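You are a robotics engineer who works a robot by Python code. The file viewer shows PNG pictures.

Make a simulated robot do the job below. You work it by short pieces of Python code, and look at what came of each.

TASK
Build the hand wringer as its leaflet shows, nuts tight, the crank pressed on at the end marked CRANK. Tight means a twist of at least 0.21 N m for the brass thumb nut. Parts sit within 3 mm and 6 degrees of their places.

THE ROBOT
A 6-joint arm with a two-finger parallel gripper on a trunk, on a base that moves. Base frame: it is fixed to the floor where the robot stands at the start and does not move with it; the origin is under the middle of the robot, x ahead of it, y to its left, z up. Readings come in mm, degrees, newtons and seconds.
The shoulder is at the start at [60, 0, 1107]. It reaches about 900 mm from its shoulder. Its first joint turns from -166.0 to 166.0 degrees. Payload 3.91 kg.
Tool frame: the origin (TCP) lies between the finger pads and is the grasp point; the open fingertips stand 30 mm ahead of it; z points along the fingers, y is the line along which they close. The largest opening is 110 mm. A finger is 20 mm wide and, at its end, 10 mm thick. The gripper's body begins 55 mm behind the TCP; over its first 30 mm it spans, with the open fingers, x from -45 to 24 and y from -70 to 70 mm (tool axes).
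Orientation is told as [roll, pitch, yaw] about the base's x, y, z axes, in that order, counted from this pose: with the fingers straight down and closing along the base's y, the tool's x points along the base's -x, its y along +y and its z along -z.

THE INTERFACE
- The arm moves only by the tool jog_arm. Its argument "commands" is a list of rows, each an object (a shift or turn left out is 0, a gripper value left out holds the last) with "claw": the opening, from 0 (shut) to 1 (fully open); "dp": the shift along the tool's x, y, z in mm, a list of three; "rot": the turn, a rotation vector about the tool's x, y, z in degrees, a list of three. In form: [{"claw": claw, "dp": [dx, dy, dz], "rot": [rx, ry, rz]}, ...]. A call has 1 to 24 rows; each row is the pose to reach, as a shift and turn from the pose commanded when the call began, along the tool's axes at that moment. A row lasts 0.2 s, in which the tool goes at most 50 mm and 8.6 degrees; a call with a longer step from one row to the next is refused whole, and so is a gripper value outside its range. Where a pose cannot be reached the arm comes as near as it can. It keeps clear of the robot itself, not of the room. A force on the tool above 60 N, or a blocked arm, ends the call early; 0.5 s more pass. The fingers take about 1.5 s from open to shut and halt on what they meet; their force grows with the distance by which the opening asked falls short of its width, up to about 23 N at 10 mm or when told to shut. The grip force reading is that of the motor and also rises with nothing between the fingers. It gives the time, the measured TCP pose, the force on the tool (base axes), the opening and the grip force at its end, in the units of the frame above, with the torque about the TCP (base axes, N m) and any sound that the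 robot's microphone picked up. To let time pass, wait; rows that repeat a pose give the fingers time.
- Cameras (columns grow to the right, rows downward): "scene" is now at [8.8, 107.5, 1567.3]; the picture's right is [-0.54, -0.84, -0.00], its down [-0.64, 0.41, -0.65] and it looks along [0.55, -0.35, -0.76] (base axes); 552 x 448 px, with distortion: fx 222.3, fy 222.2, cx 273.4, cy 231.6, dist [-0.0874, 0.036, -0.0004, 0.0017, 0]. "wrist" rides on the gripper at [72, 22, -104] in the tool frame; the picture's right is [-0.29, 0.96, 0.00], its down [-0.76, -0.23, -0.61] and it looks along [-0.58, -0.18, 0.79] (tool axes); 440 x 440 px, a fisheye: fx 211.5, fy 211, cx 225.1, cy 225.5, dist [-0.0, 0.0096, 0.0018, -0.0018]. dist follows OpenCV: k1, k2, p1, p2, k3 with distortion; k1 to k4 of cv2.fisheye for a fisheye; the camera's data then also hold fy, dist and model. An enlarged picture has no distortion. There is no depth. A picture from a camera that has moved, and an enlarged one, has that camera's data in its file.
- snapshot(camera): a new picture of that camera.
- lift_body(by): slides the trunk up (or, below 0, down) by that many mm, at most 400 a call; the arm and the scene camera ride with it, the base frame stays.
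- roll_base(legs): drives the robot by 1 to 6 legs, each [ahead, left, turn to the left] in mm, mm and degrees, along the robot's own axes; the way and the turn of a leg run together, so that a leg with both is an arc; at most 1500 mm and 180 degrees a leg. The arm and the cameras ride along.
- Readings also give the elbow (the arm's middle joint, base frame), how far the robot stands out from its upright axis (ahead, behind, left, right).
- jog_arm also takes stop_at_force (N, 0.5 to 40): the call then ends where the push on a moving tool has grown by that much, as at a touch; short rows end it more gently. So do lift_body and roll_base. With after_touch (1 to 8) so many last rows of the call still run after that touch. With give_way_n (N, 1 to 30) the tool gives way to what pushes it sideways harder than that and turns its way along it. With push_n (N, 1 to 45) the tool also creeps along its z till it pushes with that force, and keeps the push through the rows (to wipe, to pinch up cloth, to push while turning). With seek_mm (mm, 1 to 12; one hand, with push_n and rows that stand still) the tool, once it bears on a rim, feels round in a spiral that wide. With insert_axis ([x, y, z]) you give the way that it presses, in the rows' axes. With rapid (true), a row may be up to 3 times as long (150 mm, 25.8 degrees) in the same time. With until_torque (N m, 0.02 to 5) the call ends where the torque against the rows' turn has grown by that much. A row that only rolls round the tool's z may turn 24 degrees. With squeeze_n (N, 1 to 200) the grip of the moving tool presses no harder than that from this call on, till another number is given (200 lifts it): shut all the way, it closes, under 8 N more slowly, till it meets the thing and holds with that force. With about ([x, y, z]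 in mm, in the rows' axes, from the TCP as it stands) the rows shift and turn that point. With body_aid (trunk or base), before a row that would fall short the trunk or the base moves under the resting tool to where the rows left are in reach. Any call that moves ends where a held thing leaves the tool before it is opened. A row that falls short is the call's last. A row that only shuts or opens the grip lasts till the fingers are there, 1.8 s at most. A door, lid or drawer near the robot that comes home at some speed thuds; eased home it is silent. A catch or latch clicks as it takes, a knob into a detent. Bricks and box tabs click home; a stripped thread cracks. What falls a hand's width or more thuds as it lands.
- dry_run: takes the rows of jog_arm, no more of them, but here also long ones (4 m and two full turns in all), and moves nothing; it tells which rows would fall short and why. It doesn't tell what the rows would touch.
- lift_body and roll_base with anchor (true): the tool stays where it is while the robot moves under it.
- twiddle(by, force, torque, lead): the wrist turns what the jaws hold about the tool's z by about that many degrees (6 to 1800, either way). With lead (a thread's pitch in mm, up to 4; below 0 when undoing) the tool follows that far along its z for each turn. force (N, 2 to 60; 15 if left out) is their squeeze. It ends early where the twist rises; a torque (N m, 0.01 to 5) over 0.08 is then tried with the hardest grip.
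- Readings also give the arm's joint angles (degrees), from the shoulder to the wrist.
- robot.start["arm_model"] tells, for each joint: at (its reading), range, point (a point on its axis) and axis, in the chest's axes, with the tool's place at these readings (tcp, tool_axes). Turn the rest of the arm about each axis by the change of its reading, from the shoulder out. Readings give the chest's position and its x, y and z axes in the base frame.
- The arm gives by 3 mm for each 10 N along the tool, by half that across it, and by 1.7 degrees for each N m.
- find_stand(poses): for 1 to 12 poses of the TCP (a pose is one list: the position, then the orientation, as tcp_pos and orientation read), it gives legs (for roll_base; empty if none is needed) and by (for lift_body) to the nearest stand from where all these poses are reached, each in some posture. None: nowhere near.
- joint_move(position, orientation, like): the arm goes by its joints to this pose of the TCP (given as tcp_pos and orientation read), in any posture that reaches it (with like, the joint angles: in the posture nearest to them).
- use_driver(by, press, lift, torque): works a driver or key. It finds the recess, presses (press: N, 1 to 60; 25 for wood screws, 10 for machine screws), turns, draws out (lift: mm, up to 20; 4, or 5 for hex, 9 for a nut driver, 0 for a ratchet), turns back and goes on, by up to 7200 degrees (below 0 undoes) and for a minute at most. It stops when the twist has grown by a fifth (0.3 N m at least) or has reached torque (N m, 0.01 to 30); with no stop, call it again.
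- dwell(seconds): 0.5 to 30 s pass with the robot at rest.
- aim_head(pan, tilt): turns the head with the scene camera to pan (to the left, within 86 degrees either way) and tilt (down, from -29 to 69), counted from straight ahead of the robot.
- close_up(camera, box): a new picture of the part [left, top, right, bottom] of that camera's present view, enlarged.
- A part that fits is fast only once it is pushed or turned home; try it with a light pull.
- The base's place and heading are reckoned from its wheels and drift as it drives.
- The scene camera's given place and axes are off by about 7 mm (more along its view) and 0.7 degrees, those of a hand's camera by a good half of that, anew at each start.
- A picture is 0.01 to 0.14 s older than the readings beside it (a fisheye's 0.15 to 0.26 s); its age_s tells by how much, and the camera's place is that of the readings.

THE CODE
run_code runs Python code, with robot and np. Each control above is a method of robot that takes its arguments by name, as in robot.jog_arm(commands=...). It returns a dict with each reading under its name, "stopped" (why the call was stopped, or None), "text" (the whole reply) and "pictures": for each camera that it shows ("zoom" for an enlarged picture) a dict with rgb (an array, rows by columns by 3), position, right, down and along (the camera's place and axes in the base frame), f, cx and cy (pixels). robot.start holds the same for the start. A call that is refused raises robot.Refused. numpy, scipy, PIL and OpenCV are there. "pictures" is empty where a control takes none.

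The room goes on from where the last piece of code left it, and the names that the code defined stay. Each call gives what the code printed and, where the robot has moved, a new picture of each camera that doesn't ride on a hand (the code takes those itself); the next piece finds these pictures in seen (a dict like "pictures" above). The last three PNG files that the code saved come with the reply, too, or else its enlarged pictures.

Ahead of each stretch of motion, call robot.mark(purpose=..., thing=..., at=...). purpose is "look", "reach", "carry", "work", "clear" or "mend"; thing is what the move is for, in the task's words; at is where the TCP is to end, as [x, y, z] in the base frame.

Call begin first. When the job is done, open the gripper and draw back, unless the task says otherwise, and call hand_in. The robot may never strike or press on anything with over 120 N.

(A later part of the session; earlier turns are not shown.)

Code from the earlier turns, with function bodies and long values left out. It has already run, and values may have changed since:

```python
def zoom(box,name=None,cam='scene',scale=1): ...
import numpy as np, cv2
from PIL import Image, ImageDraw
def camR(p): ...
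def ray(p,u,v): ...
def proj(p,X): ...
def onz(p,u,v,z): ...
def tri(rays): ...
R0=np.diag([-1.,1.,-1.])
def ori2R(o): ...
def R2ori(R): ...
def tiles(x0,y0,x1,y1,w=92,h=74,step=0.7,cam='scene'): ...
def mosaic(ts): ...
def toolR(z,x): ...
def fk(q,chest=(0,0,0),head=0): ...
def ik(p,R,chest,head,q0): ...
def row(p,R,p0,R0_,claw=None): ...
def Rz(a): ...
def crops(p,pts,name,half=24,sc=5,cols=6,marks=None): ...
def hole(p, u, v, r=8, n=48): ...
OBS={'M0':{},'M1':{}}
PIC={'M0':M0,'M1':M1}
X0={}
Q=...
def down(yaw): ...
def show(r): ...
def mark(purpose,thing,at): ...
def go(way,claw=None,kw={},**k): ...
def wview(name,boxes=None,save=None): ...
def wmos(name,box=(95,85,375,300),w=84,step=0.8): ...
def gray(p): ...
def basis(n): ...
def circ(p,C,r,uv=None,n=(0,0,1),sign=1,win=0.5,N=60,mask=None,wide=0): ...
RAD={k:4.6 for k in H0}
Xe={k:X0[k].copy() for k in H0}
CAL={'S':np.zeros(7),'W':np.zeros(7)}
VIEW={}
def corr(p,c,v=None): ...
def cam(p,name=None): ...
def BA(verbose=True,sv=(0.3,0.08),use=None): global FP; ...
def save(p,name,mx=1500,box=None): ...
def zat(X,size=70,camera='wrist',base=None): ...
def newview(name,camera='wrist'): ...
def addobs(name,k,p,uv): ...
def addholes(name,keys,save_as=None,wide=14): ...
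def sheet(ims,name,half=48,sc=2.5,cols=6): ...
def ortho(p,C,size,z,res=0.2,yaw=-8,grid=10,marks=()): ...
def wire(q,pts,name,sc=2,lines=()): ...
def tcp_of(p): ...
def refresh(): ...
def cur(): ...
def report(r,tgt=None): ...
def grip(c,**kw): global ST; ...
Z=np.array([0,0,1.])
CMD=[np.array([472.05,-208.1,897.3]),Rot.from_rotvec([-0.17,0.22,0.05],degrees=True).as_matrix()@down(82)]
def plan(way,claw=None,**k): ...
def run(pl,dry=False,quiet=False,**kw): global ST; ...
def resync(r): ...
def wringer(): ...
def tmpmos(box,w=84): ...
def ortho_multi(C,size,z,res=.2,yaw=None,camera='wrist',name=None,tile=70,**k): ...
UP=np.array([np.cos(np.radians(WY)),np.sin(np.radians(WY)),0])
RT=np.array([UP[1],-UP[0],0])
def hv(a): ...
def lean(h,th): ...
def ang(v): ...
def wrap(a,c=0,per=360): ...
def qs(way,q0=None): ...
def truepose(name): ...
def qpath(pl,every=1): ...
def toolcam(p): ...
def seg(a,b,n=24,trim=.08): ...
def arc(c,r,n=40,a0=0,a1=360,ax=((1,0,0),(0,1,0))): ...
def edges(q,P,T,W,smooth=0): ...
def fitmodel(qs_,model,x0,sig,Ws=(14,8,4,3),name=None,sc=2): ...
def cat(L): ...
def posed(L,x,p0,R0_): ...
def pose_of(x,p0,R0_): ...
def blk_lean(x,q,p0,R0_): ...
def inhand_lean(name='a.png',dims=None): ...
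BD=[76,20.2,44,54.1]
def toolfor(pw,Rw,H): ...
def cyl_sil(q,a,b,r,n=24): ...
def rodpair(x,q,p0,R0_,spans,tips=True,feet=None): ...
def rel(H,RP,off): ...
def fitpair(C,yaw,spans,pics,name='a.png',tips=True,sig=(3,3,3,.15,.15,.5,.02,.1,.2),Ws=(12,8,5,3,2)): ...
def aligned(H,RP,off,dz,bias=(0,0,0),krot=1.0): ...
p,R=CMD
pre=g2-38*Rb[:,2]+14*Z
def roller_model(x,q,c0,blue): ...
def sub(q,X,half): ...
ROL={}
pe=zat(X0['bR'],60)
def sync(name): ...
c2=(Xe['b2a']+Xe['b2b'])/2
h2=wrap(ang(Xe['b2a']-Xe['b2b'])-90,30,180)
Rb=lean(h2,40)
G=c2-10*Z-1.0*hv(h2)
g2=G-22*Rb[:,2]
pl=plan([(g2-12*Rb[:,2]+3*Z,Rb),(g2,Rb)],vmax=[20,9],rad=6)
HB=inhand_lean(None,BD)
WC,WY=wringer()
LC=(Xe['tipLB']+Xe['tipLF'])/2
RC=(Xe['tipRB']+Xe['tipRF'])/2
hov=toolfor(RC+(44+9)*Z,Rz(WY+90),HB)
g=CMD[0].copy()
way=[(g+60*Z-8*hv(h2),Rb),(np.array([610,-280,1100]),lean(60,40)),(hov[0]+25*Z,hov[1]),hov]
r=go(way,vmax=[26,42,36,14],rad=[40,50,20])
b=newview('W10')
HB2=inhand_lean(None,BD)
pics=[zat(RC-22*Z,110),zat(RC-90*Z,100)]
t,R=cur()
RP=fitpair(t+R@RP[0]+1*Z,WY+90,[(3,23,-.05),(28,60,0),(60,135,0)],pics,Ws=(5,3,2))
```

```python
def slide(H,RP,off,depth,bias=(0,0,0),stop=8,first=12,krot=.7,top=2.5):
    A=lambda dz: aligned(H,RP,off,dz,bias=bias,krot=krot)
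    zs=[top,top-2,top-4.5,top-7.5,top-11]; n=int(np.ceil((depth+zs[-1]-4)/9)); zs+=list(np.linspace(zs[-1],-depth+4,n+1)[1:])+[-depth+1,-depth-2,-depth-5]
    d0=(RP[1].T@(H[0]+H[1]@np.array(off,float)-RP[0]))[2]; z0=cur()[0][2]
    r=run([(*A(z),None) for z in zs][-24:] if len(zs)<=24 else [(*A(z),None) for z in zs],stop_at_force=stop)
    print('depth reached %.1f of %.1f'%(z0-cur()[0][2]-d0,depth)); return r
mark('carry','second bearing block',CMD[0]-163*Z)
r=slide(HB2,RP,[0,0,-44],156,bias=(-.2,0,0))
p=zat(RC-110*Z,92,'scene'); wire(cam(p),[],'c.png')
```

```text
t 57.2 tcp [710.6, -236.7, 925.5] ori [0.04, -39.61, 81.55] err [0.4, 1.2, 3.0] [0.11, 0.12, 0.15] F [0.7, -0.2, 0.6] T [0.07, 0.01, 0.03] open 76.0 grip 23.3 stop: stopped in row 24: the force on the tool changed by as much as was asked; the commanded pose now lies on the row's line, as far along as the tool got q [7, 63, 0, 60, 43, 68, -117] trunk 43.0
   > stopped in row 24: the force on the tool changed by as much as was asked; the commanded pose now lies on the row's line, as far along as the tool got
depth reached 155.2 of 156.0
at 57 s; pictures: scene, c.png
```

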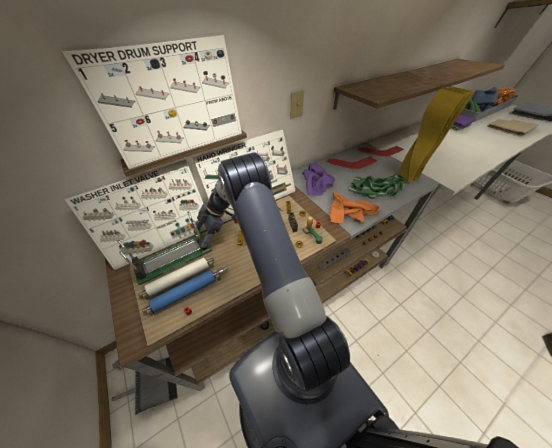

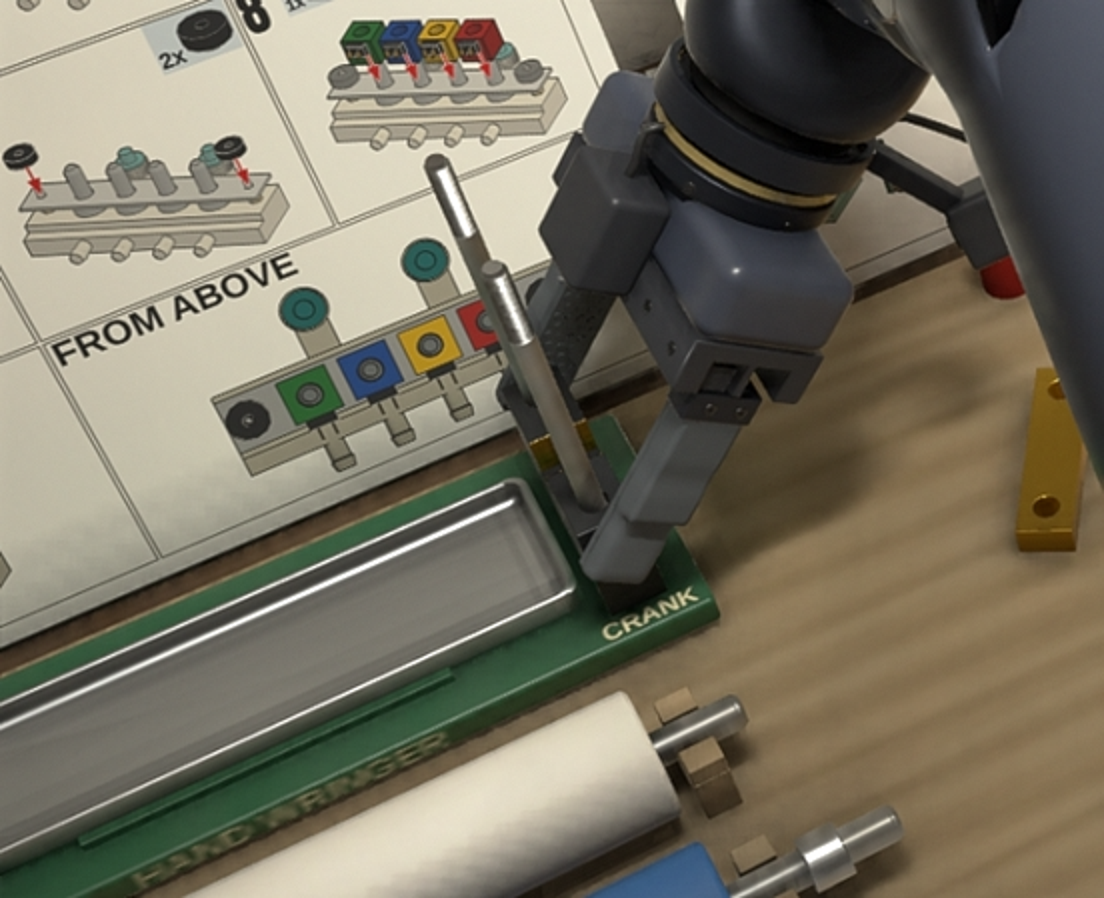

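```python
p,R=CMD
mark('clear','second bearing block',p-50*R[:,2])
r=run([(p,R,0.80)],quiet=True)
cw=ROL['white'][0]+[-1,0,1.5]; Rw=down(ROL['white'][1][0]+90); gw=cw+20*Z
mark('reach','white roller',gw)
way=[(p-48*R[:,2]+8*Z,R),(p-48*R[:,2]+45*Z-115*UP,lean(82,28)),(gw+85*Z-8*UP,Rw),(gw+48*Z,Rw)]
qpath(plan(way))
r=go(way,claw=0.49,claw_span=(.3,1),rad=[25,55,30],vmax=[25,42,42,20])
b=newview('W11'); Image.fromarray(b['rgb']).resize((880,880),Image.LANCZOS).save('b.png')
ortho_multi(cw+50*RT,(220,150),cw[2],res=.17,marks=[cur()[0],cw]).save('a.png')
```

```text
rows 10 max step [ 8.1  7.4  9.8  8.6  5.2 12.9] min [ -23.    37.8   59.6    0.    55.6 -116.6] max [ 10.1  61.9  87.1  42.   71.8 -66.4] err 0.0
t 60.8 tcp [627.7, -82.5, 954.8] ori [0.09, 0.4, 81.76] err [1.1, 0.5, -1.9] [-0.38, 0.14, -0.06] F [-0.3, 1.1, 1.3] T [-0.02, 0.01, 0.01] open 54.0 grip 0.1 stop: None q [-23, 48, 0, 76, 0, 56, -66] trunk 43.0
at 61 s; pictures: scene, b.png, a.png
```

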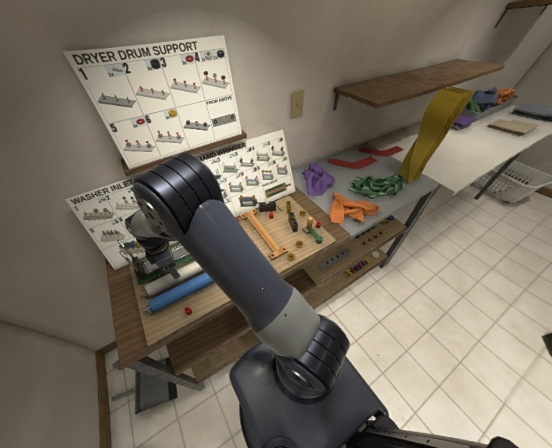

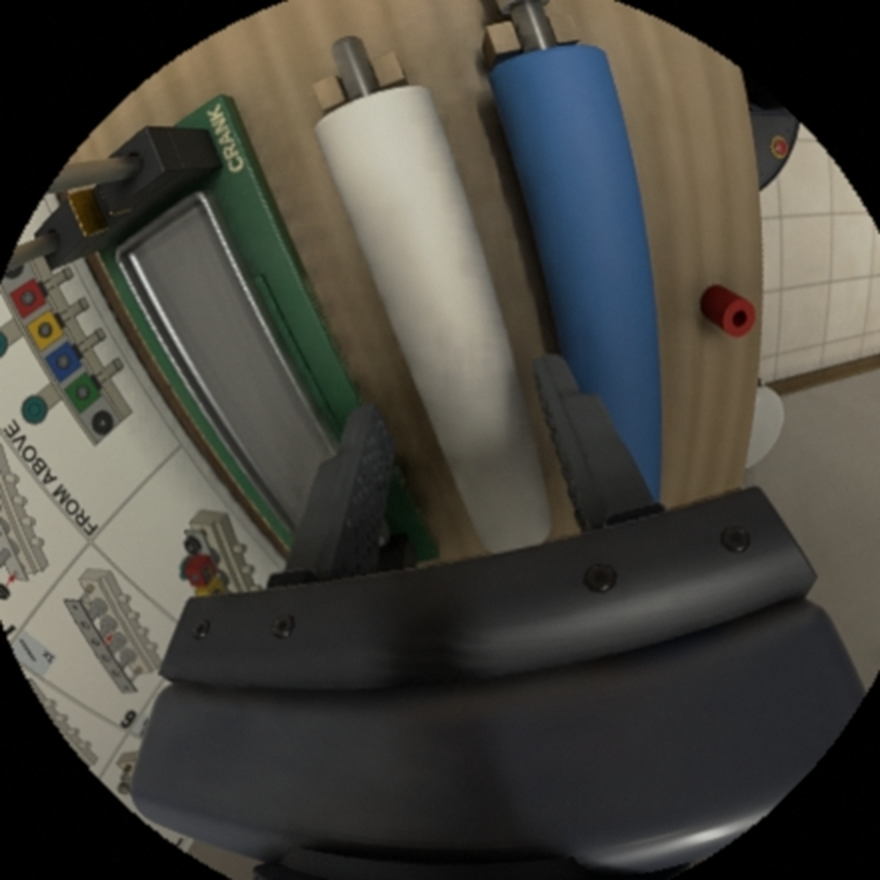

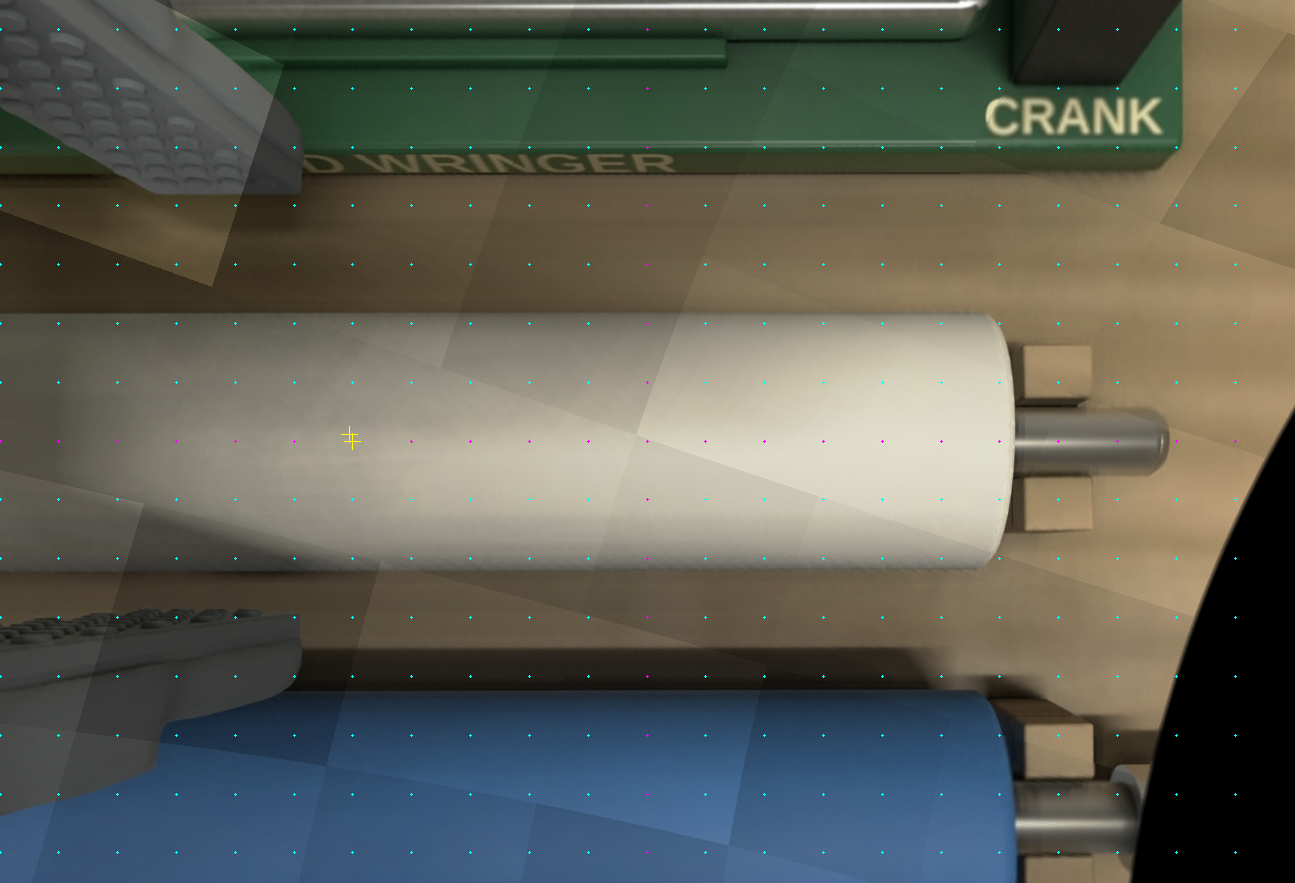

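```python
CMD[:]=[cur()[0],cur()[1]]
gw=cw+[0,0,19]
mark('reach','white roller',gw)
pl=plan([(gw,Rw)],vmax=18); pl.append((gw,Rw,0.0)); r=run(pl)
assert 40<r['opening']<46 and not r['stopped']
def roller_hand(x,q,p0,R0_,blue):
    p,R=pose_of(x,p0,R0_); a=R[:,0]; r,l,rs=x[6],x[7],x[8]
    E=cyl_sil(q,p+22*a,p+(l-5)*a,r,50)
    E.append(arc(p+l*a,r-.6,24,25,155,ax=(R[:,1],R[:,2])))
    return cat(E)
def inhand_roller(name='a.png',blue=False):
    p0=np.array([0,0,20.]); R0_=np.diag([1.,-1,-1]); t,R=cur()
    pics=[zat(t+R@(p0+[45,0,0]),130),zat(t+R@(p0+[100,0,0]),110)]
    x,sd,e,fr=fitmodel([toolcam(p) for p in pics],lambda x,q:roller_hand(x,q,p0,R0_,blue),[0]*6+[22,109.3,6],[3,.7,3,.001,2,1,.03,.01,.01],Ws=(16,10,5,3,2),name=name)
    print('roller',x.round(2).tolist(),sd.round(2).tolist(),round(e,2),round(fr,2)); return pose_of(x,p0,R0_)
HR=inhand_roller()
```

```text
t 62.8 tcp [627.5, -83.3, 907.7] ori [-0.36, 0.01, 81.68] err [0.9, -0.4, 0.0] [-0.06, -0.35, -0.15] F [0.9, -1.9, 0.3] T [0.02, -0.08, 0.01] open 43.7 grip 22.9 stop: None q [-23, 52, 0, 78, 0, 50, -66] trunk 43.0
roller [-0.25, 0.05, -1.51, 0.0, 0.68, 0.26, 22.0, 109.3, 6.0] [0.09, 0.11, 0.42, 0.0, 0.36, 0.1, 0.03, 0.01, 0.01] 0.2 1.0
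at 63 s; pictures: scene, a.png
```

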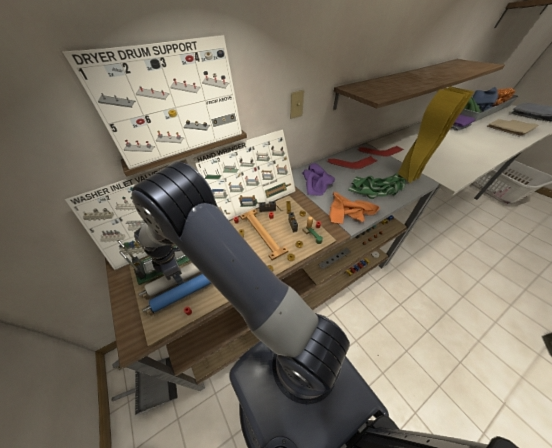

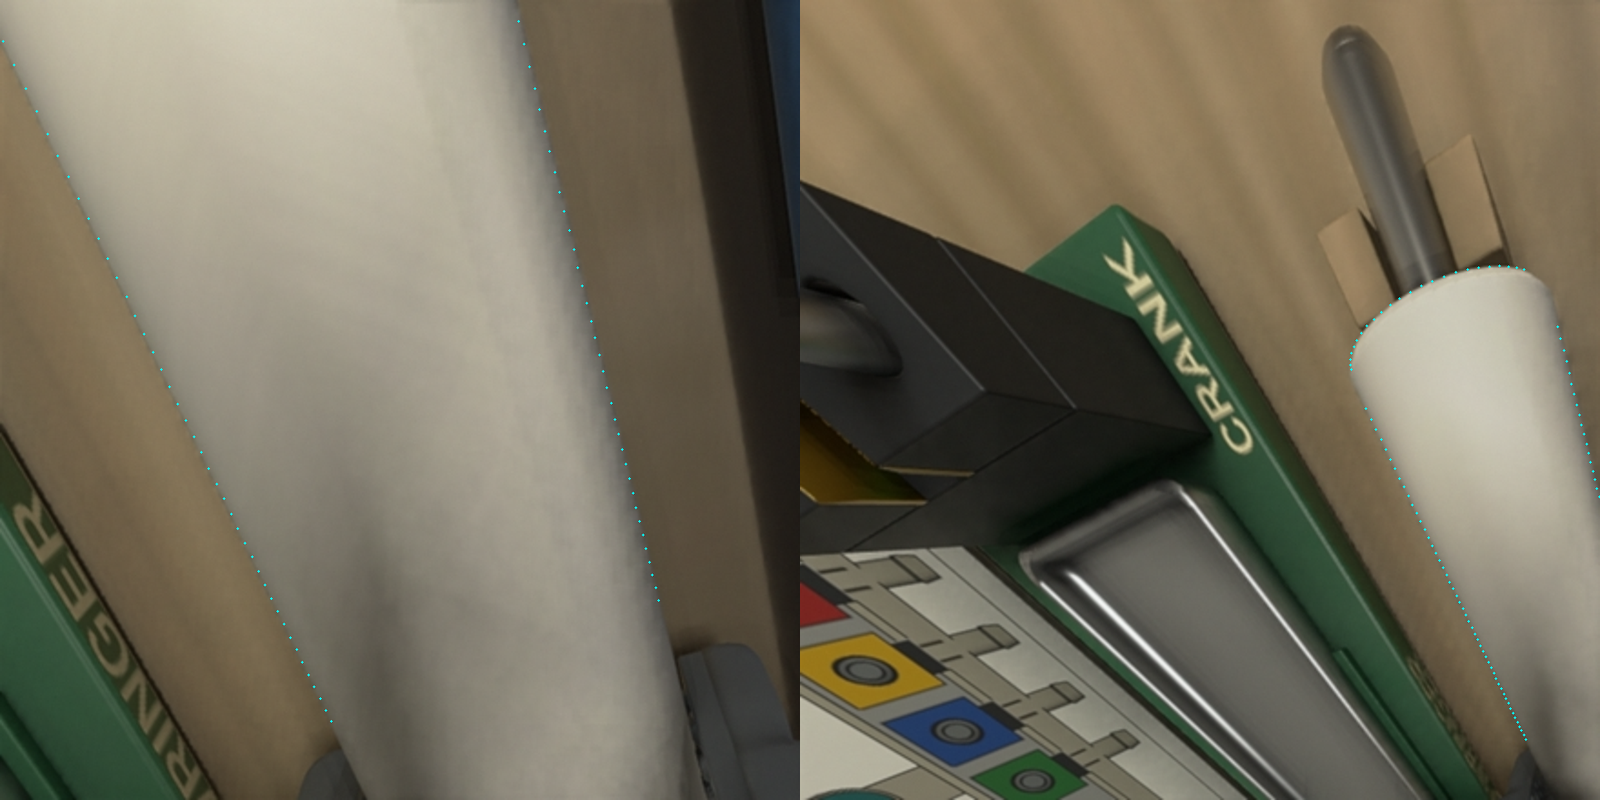

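```python
WC2=np.array([730.2,-101.0,0]); WY=-8.2; UP=hv(WY); RT=hv(WY-90)
Rw=down(WY+90-0.2); p=CMD[0].copy()
mark('carry','white roller',WC2+933*Z)
way=[(p+60*Z,Rw),(p+175*Z+18*UP,Rw),(WC2+1085*Z,Rw),(WC2+969*Z,Rw)]
r=go(way,rad=[20,45,45],vmax=[25,42,36,30])
b=newview('W12'); Image.fromarray(b['rgb']).resize((880,880),Image.LANCZOS).save('b.png')
HR=inhand_roller(None)
t,R=cur()
ortho_multi(t+100*RT,(110,110),920,res=.12,marks=[t+121.7*RT+27*UP,t+121.7*RT-27*UP]).save('a.png')
p=zat(LC-100*Z,60,'scene'); wire(cam(p),[],'c.png')
```

```text
t 65.7 tcp [729.1, -101.3, 969.2] ori [-0.28, -0.31, 81.22] err [-1.1, -0.3, 0.2] [0.26, -0.32, -0.38] F [0.3, 0.1, -6.9] T [0.02, -0.01, 0.01] open 43.7 grip 22.7 stop: None q [-19, 59, 0, 51, 0, 70, -70] trunk 43.0
roller [-0.82, -0.05, -0.56, 0.0, 0.11, 0.08, 22.0, 109.3, 6.0] [0.09, 0.1, 0.4, 0.0, 0.34, 0.1, 0.03, 0.01, 0.01] 0.2 1.0
at 66 s; pictures: scene, b.png, a.png, c.png
```

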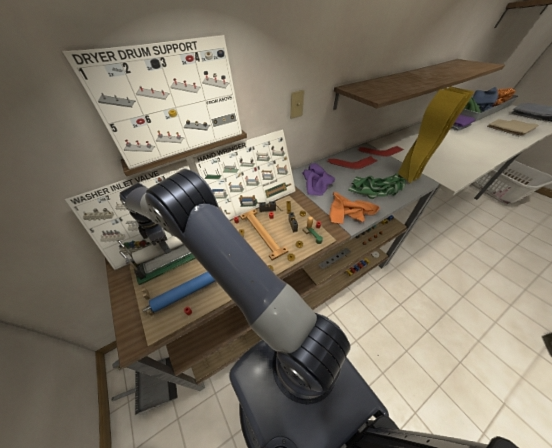

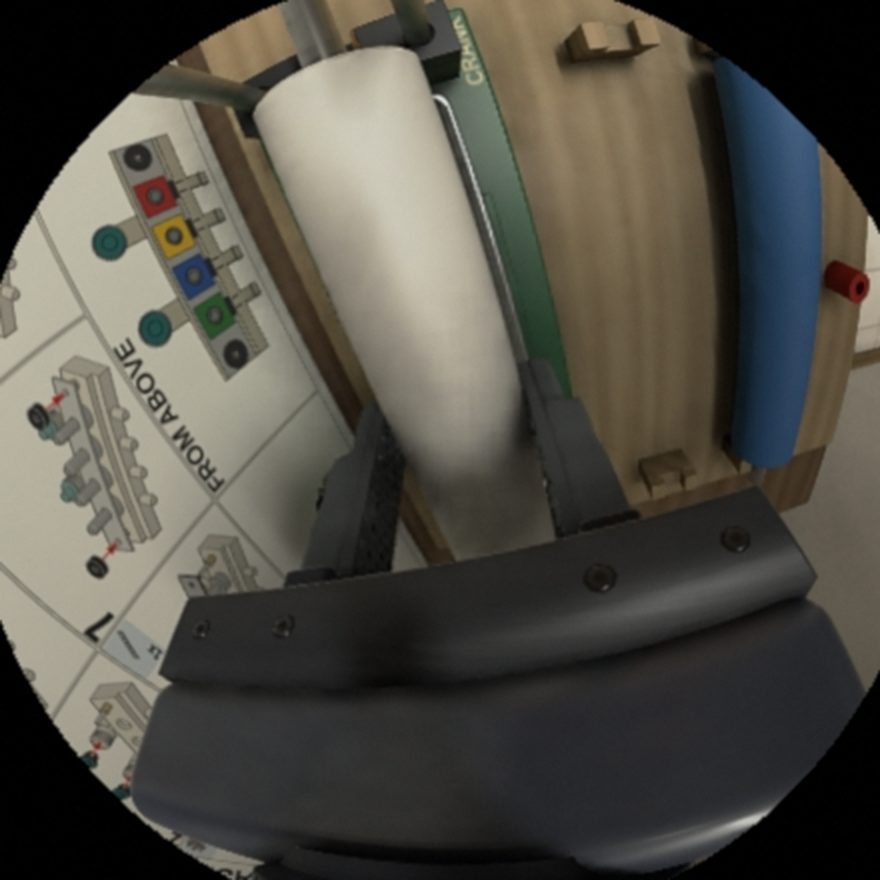

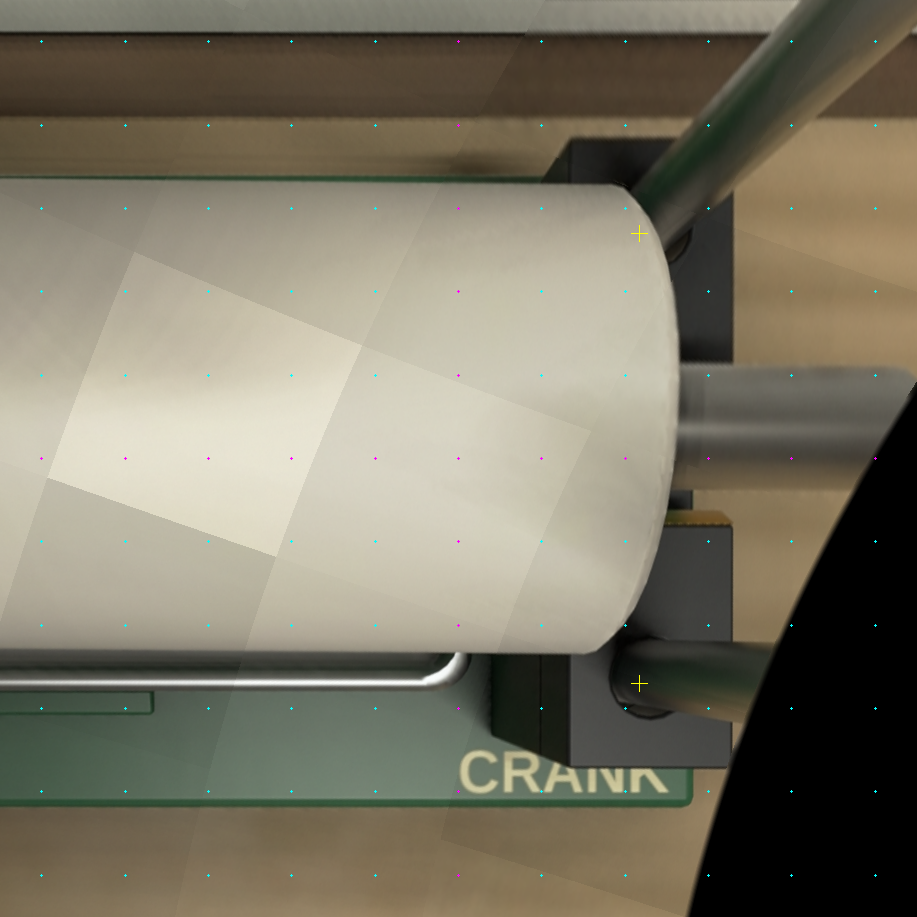

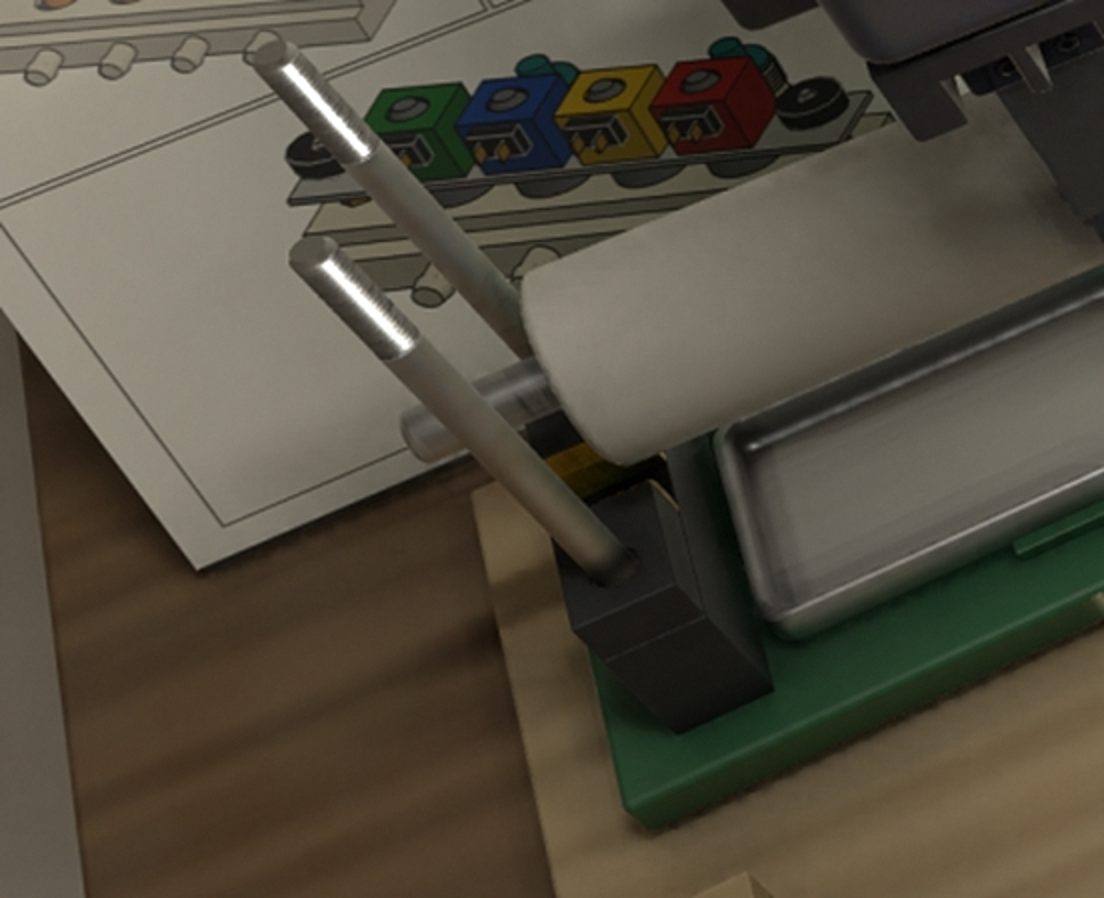

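```python
p,R=CMD; Rn=Rz(0.45)@R; p1=p+0.6*UP+2.4*RT; z0=cur()[0][2]
r=run(plan([(p1-3*Z,Rn),(p1-28*Z,Rn),(p1-42*Z,Rn)],vmax=[4,5,2.5],rad=1,ease=False),stop_at_force=7)
print('travel',z0-cur()[0][2])
t,R=cur()
ortho_multi(t+100*RT,(110,110),920,res=.12,marks=[t+121.7*RT+27*UP,t+121.7*RT-27*UP]).save('a.png')
p=zat(LC-100*Z,60,'scene'); wire(cam(p),[],'c.png')
```

```text
t 68.7 tcp [731.2, -103.5, 933.1] ori [-0.13, -0.07, 81.81] err [0.8, -0.0, 6.1] [0.05, -0.14, -0.24] F [0.7, -0.6, -5.8] T [-0.08, 0.0, 0.01] open 43.7 grip 23.1 stop: stopped in row 12: the force on the tool changed by as much as was asked; the commanded pose now lies on the row's line, as far along as the tool got q [-18, 62, 0, 52, 0, 66, -71] trunk 43.0
   > stopped in row 12: the force on the tool changed by as much as was asked; the commanded pose now lies on the row's line, as far along as the tool got
travel 36.06616903115014
at 69 s; pictures: scene, a.png, c.png
```

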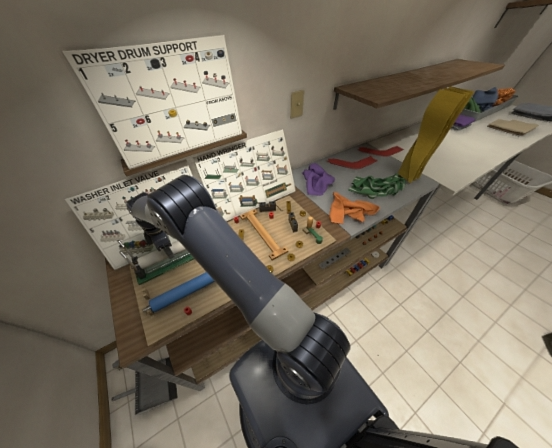

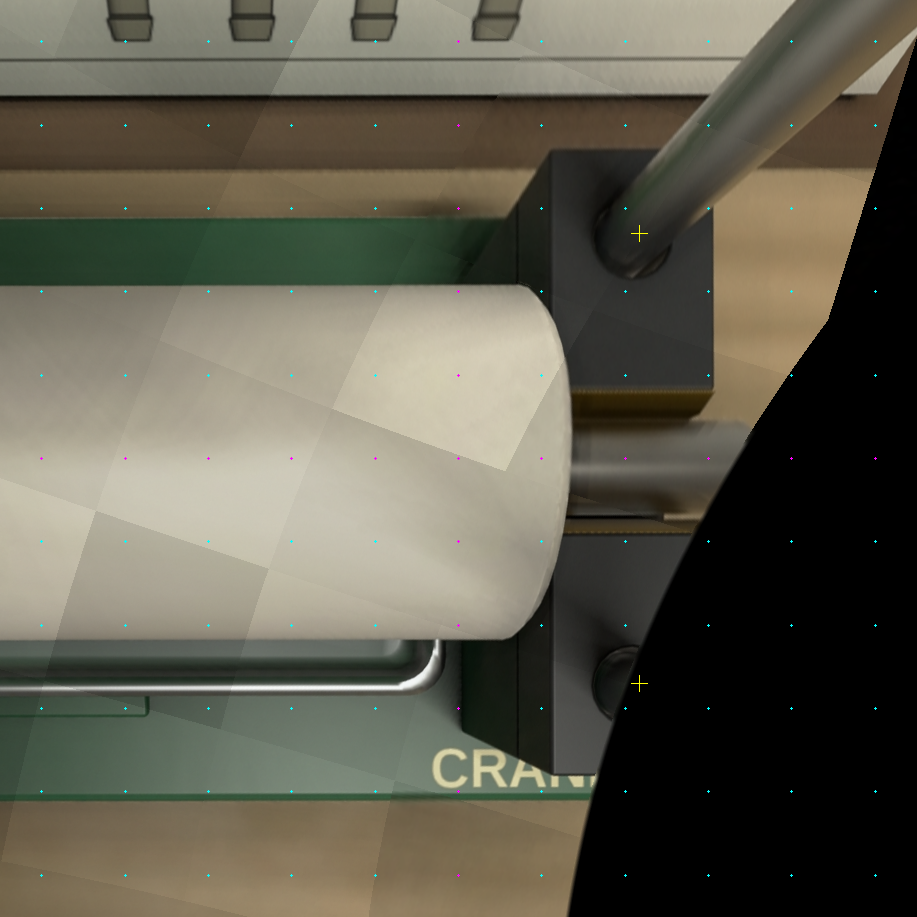

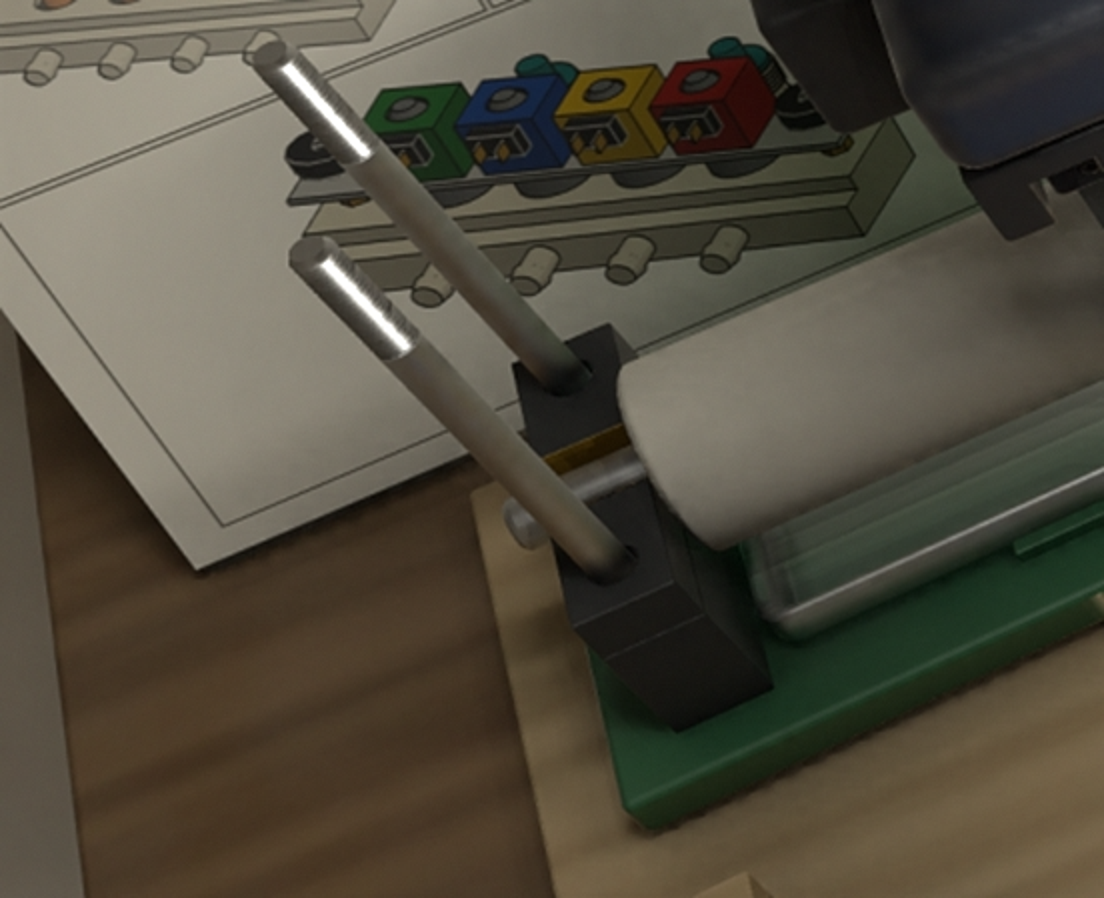

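```python
def blockpose(a,b,near):
    c=(Xe[a]+Xe[b])/2; return c,wrap(ang(Xe[a]-Xe[b])-90,near,180)
p,R=CMD
mark('clear','white roller',p+70*Z)
r=run([(p,R,0.50)],quiet=True)
c4,h4=blockpose('b4a','b4b',60); g4=c4+20*Z; print(c4,h4)
mark('reach','third bearing block',g4)
way=[(p+72*Z,R),(p+85*Z-125*UP+10*RT,R),(g4+85*Z+[5,60,0],down(h4+3)),(g4+42*Z,down(h4))]
r=go(way,claw=0.82,claw_span=(.45,1),rad=[40,70,45],vmax=[30,45,48,22])
b=newview('W13'); Image.fromarray(b['rgb']).resize((880,880),Image.LANCZOS).save('b.png')
addholes('W13',['b4a','b4b','b3a','b3b','r3','r4','c2a','c2b','nA','nB','barA','barB'],'a.png',wide=25)
```

```text
[ 551.8 -573.5  905.8] 61.79334501491684
t 74.1 tcp [551.9, -574.6, 965.5] ori [0.17, -0.02, 61.9] err [0.1, -1.1, -2.3] [0.1, 0.14, 0.1] F [0.0, -0.4, 0.6] T [-0.03, 0.02, -0.02] open 90.6 grip 0.0 stop: None q [33, 51, 0, 67, 0, 62, -102] trunk 43.0
b4a d [-4.6 13.6] r 4.67 e 0.35
b4b d [ 0.6 12.3] r 4.62 e 0.30
b3a d [2.  2.1] r 4.50 e 0.16
b3b d [14.9 -7.6] r 4.51 e 1.91
r3 d [1.  4.9] r 4.49 e 0.05
r4 d [-1.4 18.2] r 4.44 e 0.07
c2a d [ 3.9 10.4] r 4.66 e 0.23
c2b d [6.1 7.6] r 4.60 e 0.22
nA d [ 2.2 13.4] r 4.42 e 0.41
nB d [-9.1  9.4] r 4.83 e 0.33
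barA d [ 21.8 -15.6] r 5.00 e 1.44
barB d [-6.6  6.1] r 4.90 e 0.22
at 74 s; pictures: scene, b.png, a.png
```

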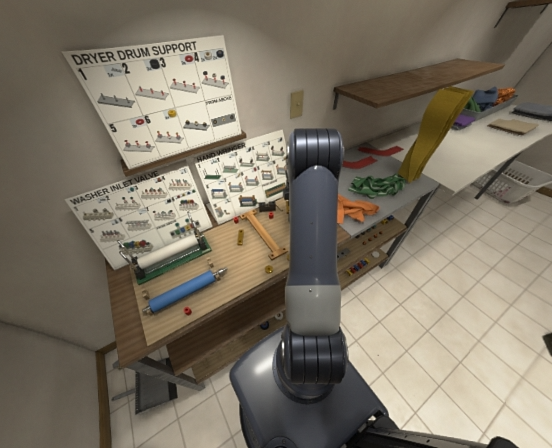

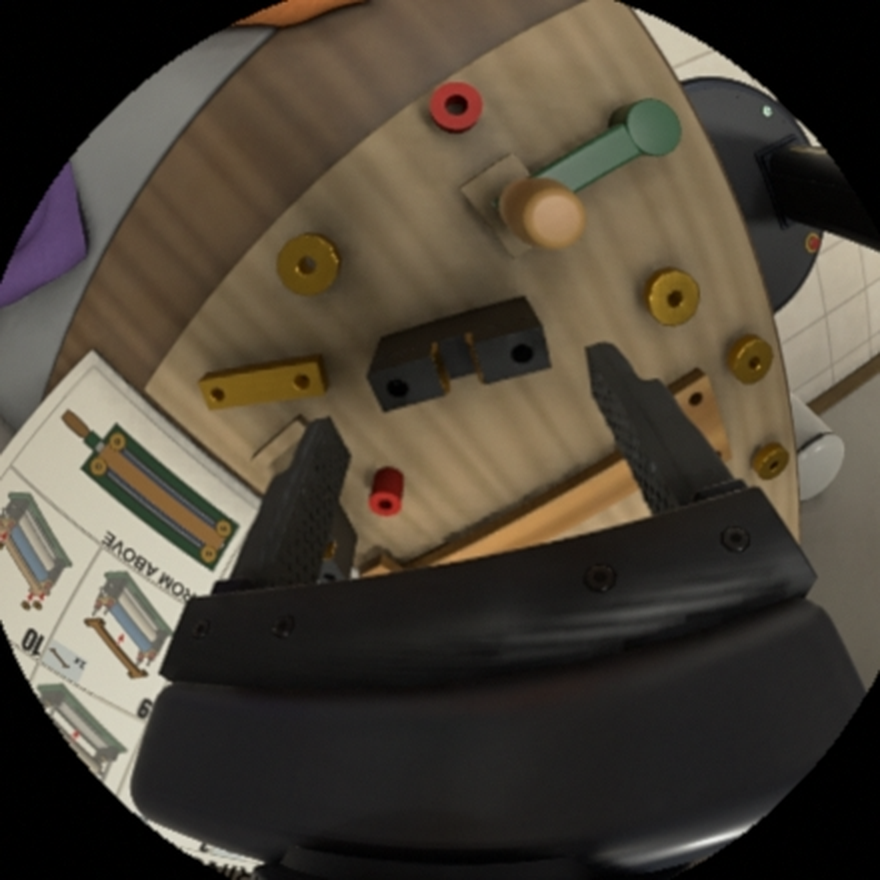

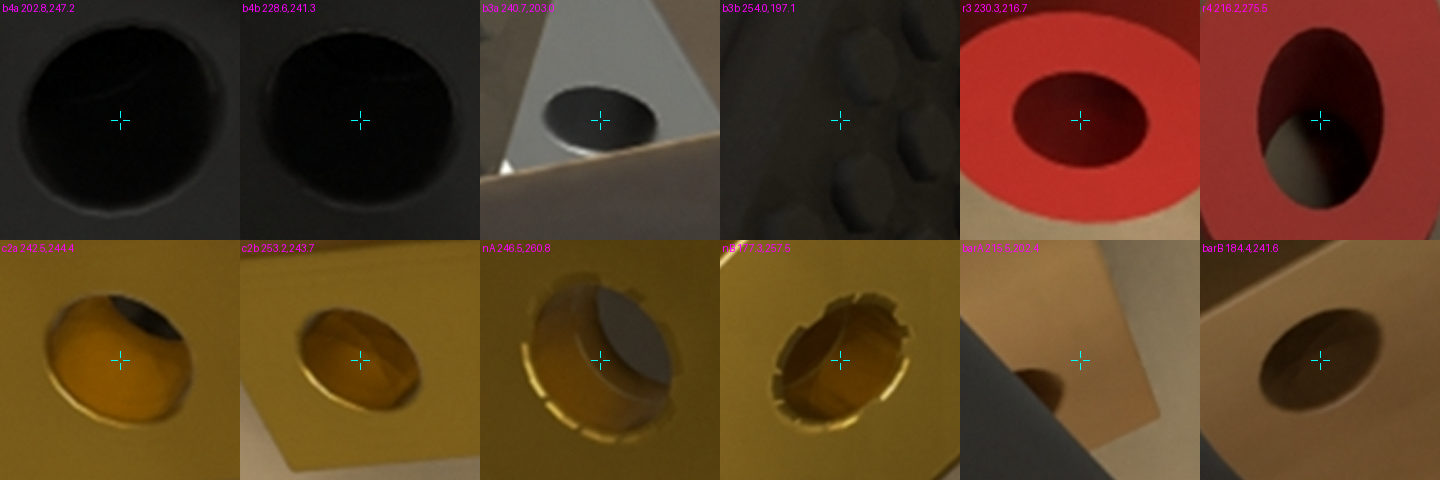

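```python
for k in ('b3b','barA'): OBS['W13'].pop(k,None)
def addholes(name,keys,save_as=None,wide=14):
    v=PIC[name]; camera='wrist' if 'tcp' in v else 'scene'; ims=[]; out=[]
    for k in keys:
        p=zat(Xe[k],60,camera,v.get('base')); q=cam(p); c0=proj(q,Xe[k])
        if not(25<c0[0]<p['rgb'].shape[1]-25 and 25<c0[1]<p['rgb'].shape[0]-25): out.append(k+' out'); continue
        c,r_,e=circ(q,Xe[k],RAD[k],wide=wide*p['f']/900); good=abs(r_-RAD[k])<.8 and e<.55
        out.append('%s%s %s r%.2f e%.2f'%(k,'' if good else ' BAD',(c-c0).round(0).tolist(),r_,e))
        if good: addobs(name,k,p,c)
        ims.append((k,p,c))
    print('; '.join(out))
    if save_as: sheet(ims,save_as)
sd=BA(sv=(0.9,0.15),verbose=False); print(VIEW['W13'].round(2).tolist(),CAL['W'].round(2).tolist())
KEEP={'W13':{k:zat(X,s) for k,X,s in (('hub',X0['hub'],70),('handle',X0['handle'],90),('nA',Xe['nA'],60),('nB',Xe['nB'],60),('r4',Xe['r4'],60),('c2',(Xe['c2a']+Xe['c2b'])/2,90))}}
o=Image.new('RGB',(1320,880))
for i,(k,p) in enumerate(KEEP['W13'].items()): o.paste(Image.fromarray(p['rgb']),((i%3)*440,(i//3)*440))
o.save('c.png')
sync('W13')
c4,h4=blockpose('b4a','b4b',60); g4=c4+19.5*Z
def blk_up(x,q,p0,R0_):
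    L,Wd,H,S=x[6:10]; l,w=L/2,Wd/2
    E=[seg((-w,-l,-H),(-w,l,-H),40),seg((-w,-l,-H),(-w,-l,-18),10),seg((-w,l,-H),(-w,l,-18),10),seg((-w,-l,0),(-w,-12,0),14),seg((-w,12,0),(-w,l,0),14),seg((w,-l,0),(w,-12,0),12),seg((w,12,0),(w,l,0),12),arc((0,S/2,0),4.55),arc((0,-S/2,0),4.55)]
    return posed(E,x,p0,R0_)
def inhand_up(name='a.png',dims=None,zg=19.5):
    p0=np.array([0,0,zg]); R0_=R0.T
    t,R=cur(); p=zat(t+R@(p0+R0_@[0,0,-12]),170); q=toolcam(p)
    x,sd,e,fr=fitmodel(q,lambda x,q:blk_up(x,q,p0,R0_),[0]*6+BD,[3,1,3,1,1.5,1]+[.01]*4,Ws=(12,8,5,3,2),name=name,sc=2)
    print('blk',x[:6].round(2).tolist(),sd[:6].round(2).tolist(),round(e,2),round(fr,2)); return pose_of(x,p0,R0_)
mark('reach','third bearing block',g4)
pl=plan([(g4,down(h4))],vmax=18); pl.append((g4,down(h4),0.0)); r=run(pl)
assert 73<r['opening']<78 and not r['stopped']
HB=inhand_up(None)
LC=np.array([747.3,20.3,1031.5]); RC=np.array([714.0,-222.5,1031.0])
hov=toolfor(LC+(44+9)*Z,Rz(WY+90),HB)
mark('carry','third bearing block',hov[0]-121*Z)
g=CMD[0].copy()
way=[(g+95*Z,down(h4)),(np.array([640,-330,1125]),down(70)),(hov[0]+25*Z-15*UP+25*RT,hov[1]),hov]
qpath(plan(way))
r=go(way,vmax=[28,45,45,14],rad=[45,100,22])
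b=newview('W14')
HB2=inhand_up('a.png')
pics=[zat(LC-70*Z,110)]
RP=fitpair(LC,WY+90,[(28,100,0)],pics,tips=False,name='b.png',sig=(3,3,.01,.15,.15,.3,.02,.03,.2))
rel(HB2,RP,[0,0,-44])
```

```text
[-1.08, -0.72, 0.67, 0.01, -0.04, -0.01] [-2.76, -4.95, 5.89, -0.01, -0.26, 0.45, 0.11]
t 76.3 tcp [553.0, -573.1, 924.5] ori [-0.07, 0.01, 61.85] err [0.6, -0.2, -0.7] [-0.04, -0.06, -0.02] F [1.6, -0.1, 1.2] T [0.03, -0.05, 0.04] open 75.5 grip 23.1 stop: None q [33, 55, 0, 68, 0, 57, -102] trunk 43.0
blk [-1.66, -0.23, -1.24, 0.2, -0.08, -0.04] [0.14, 0.08, 0.23, 0.21, 0.13, 0.14] 0.19 1.0
rows 19 max step [4.6 5.9 9.7 0.  5.  3.2] min [ -29.    36.2   14.2   -0.2   59.7 -102.4] max [ 32.9  65.9  68.6   0.   99.7 -60.4] err 0.0
t 81.4 tcp [748.2, 22.5, 1106.4] ori [-0.44, 0.05, 81.93] err [1.0, 0.5, 1.2] [-0.01, -0.24, 0.09] F [-1.4, -0.1, -0.3] T [0.02, -0.01, 0.03] open 75.5 grip 22.9 stop: None q [-29, 65, 0, 15, 0, 99, -60] trunk 43.0
blk [-1.66, -0.18, -1.39, -0.0, -0.22, -0.16] [0.14, 0.08, 0.23, 0.22, 0.14, 0.15] 0.26 1.0
rods [-2.48, -1.01, -0.0, 0.08, -0.07, 0.01, 54.1, 4.0, 2.9] [0.2, 0.1, 0.01, 0.08, 0.13, 0.29, 0.02, 0.02, 0.2] 0.2 1.0
part vs rods [3.26, -0.24, 10.02] [-0.52, -0.11, -0.04]
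at 81 s; pictures: scene, c.png, a.png, b.png
```

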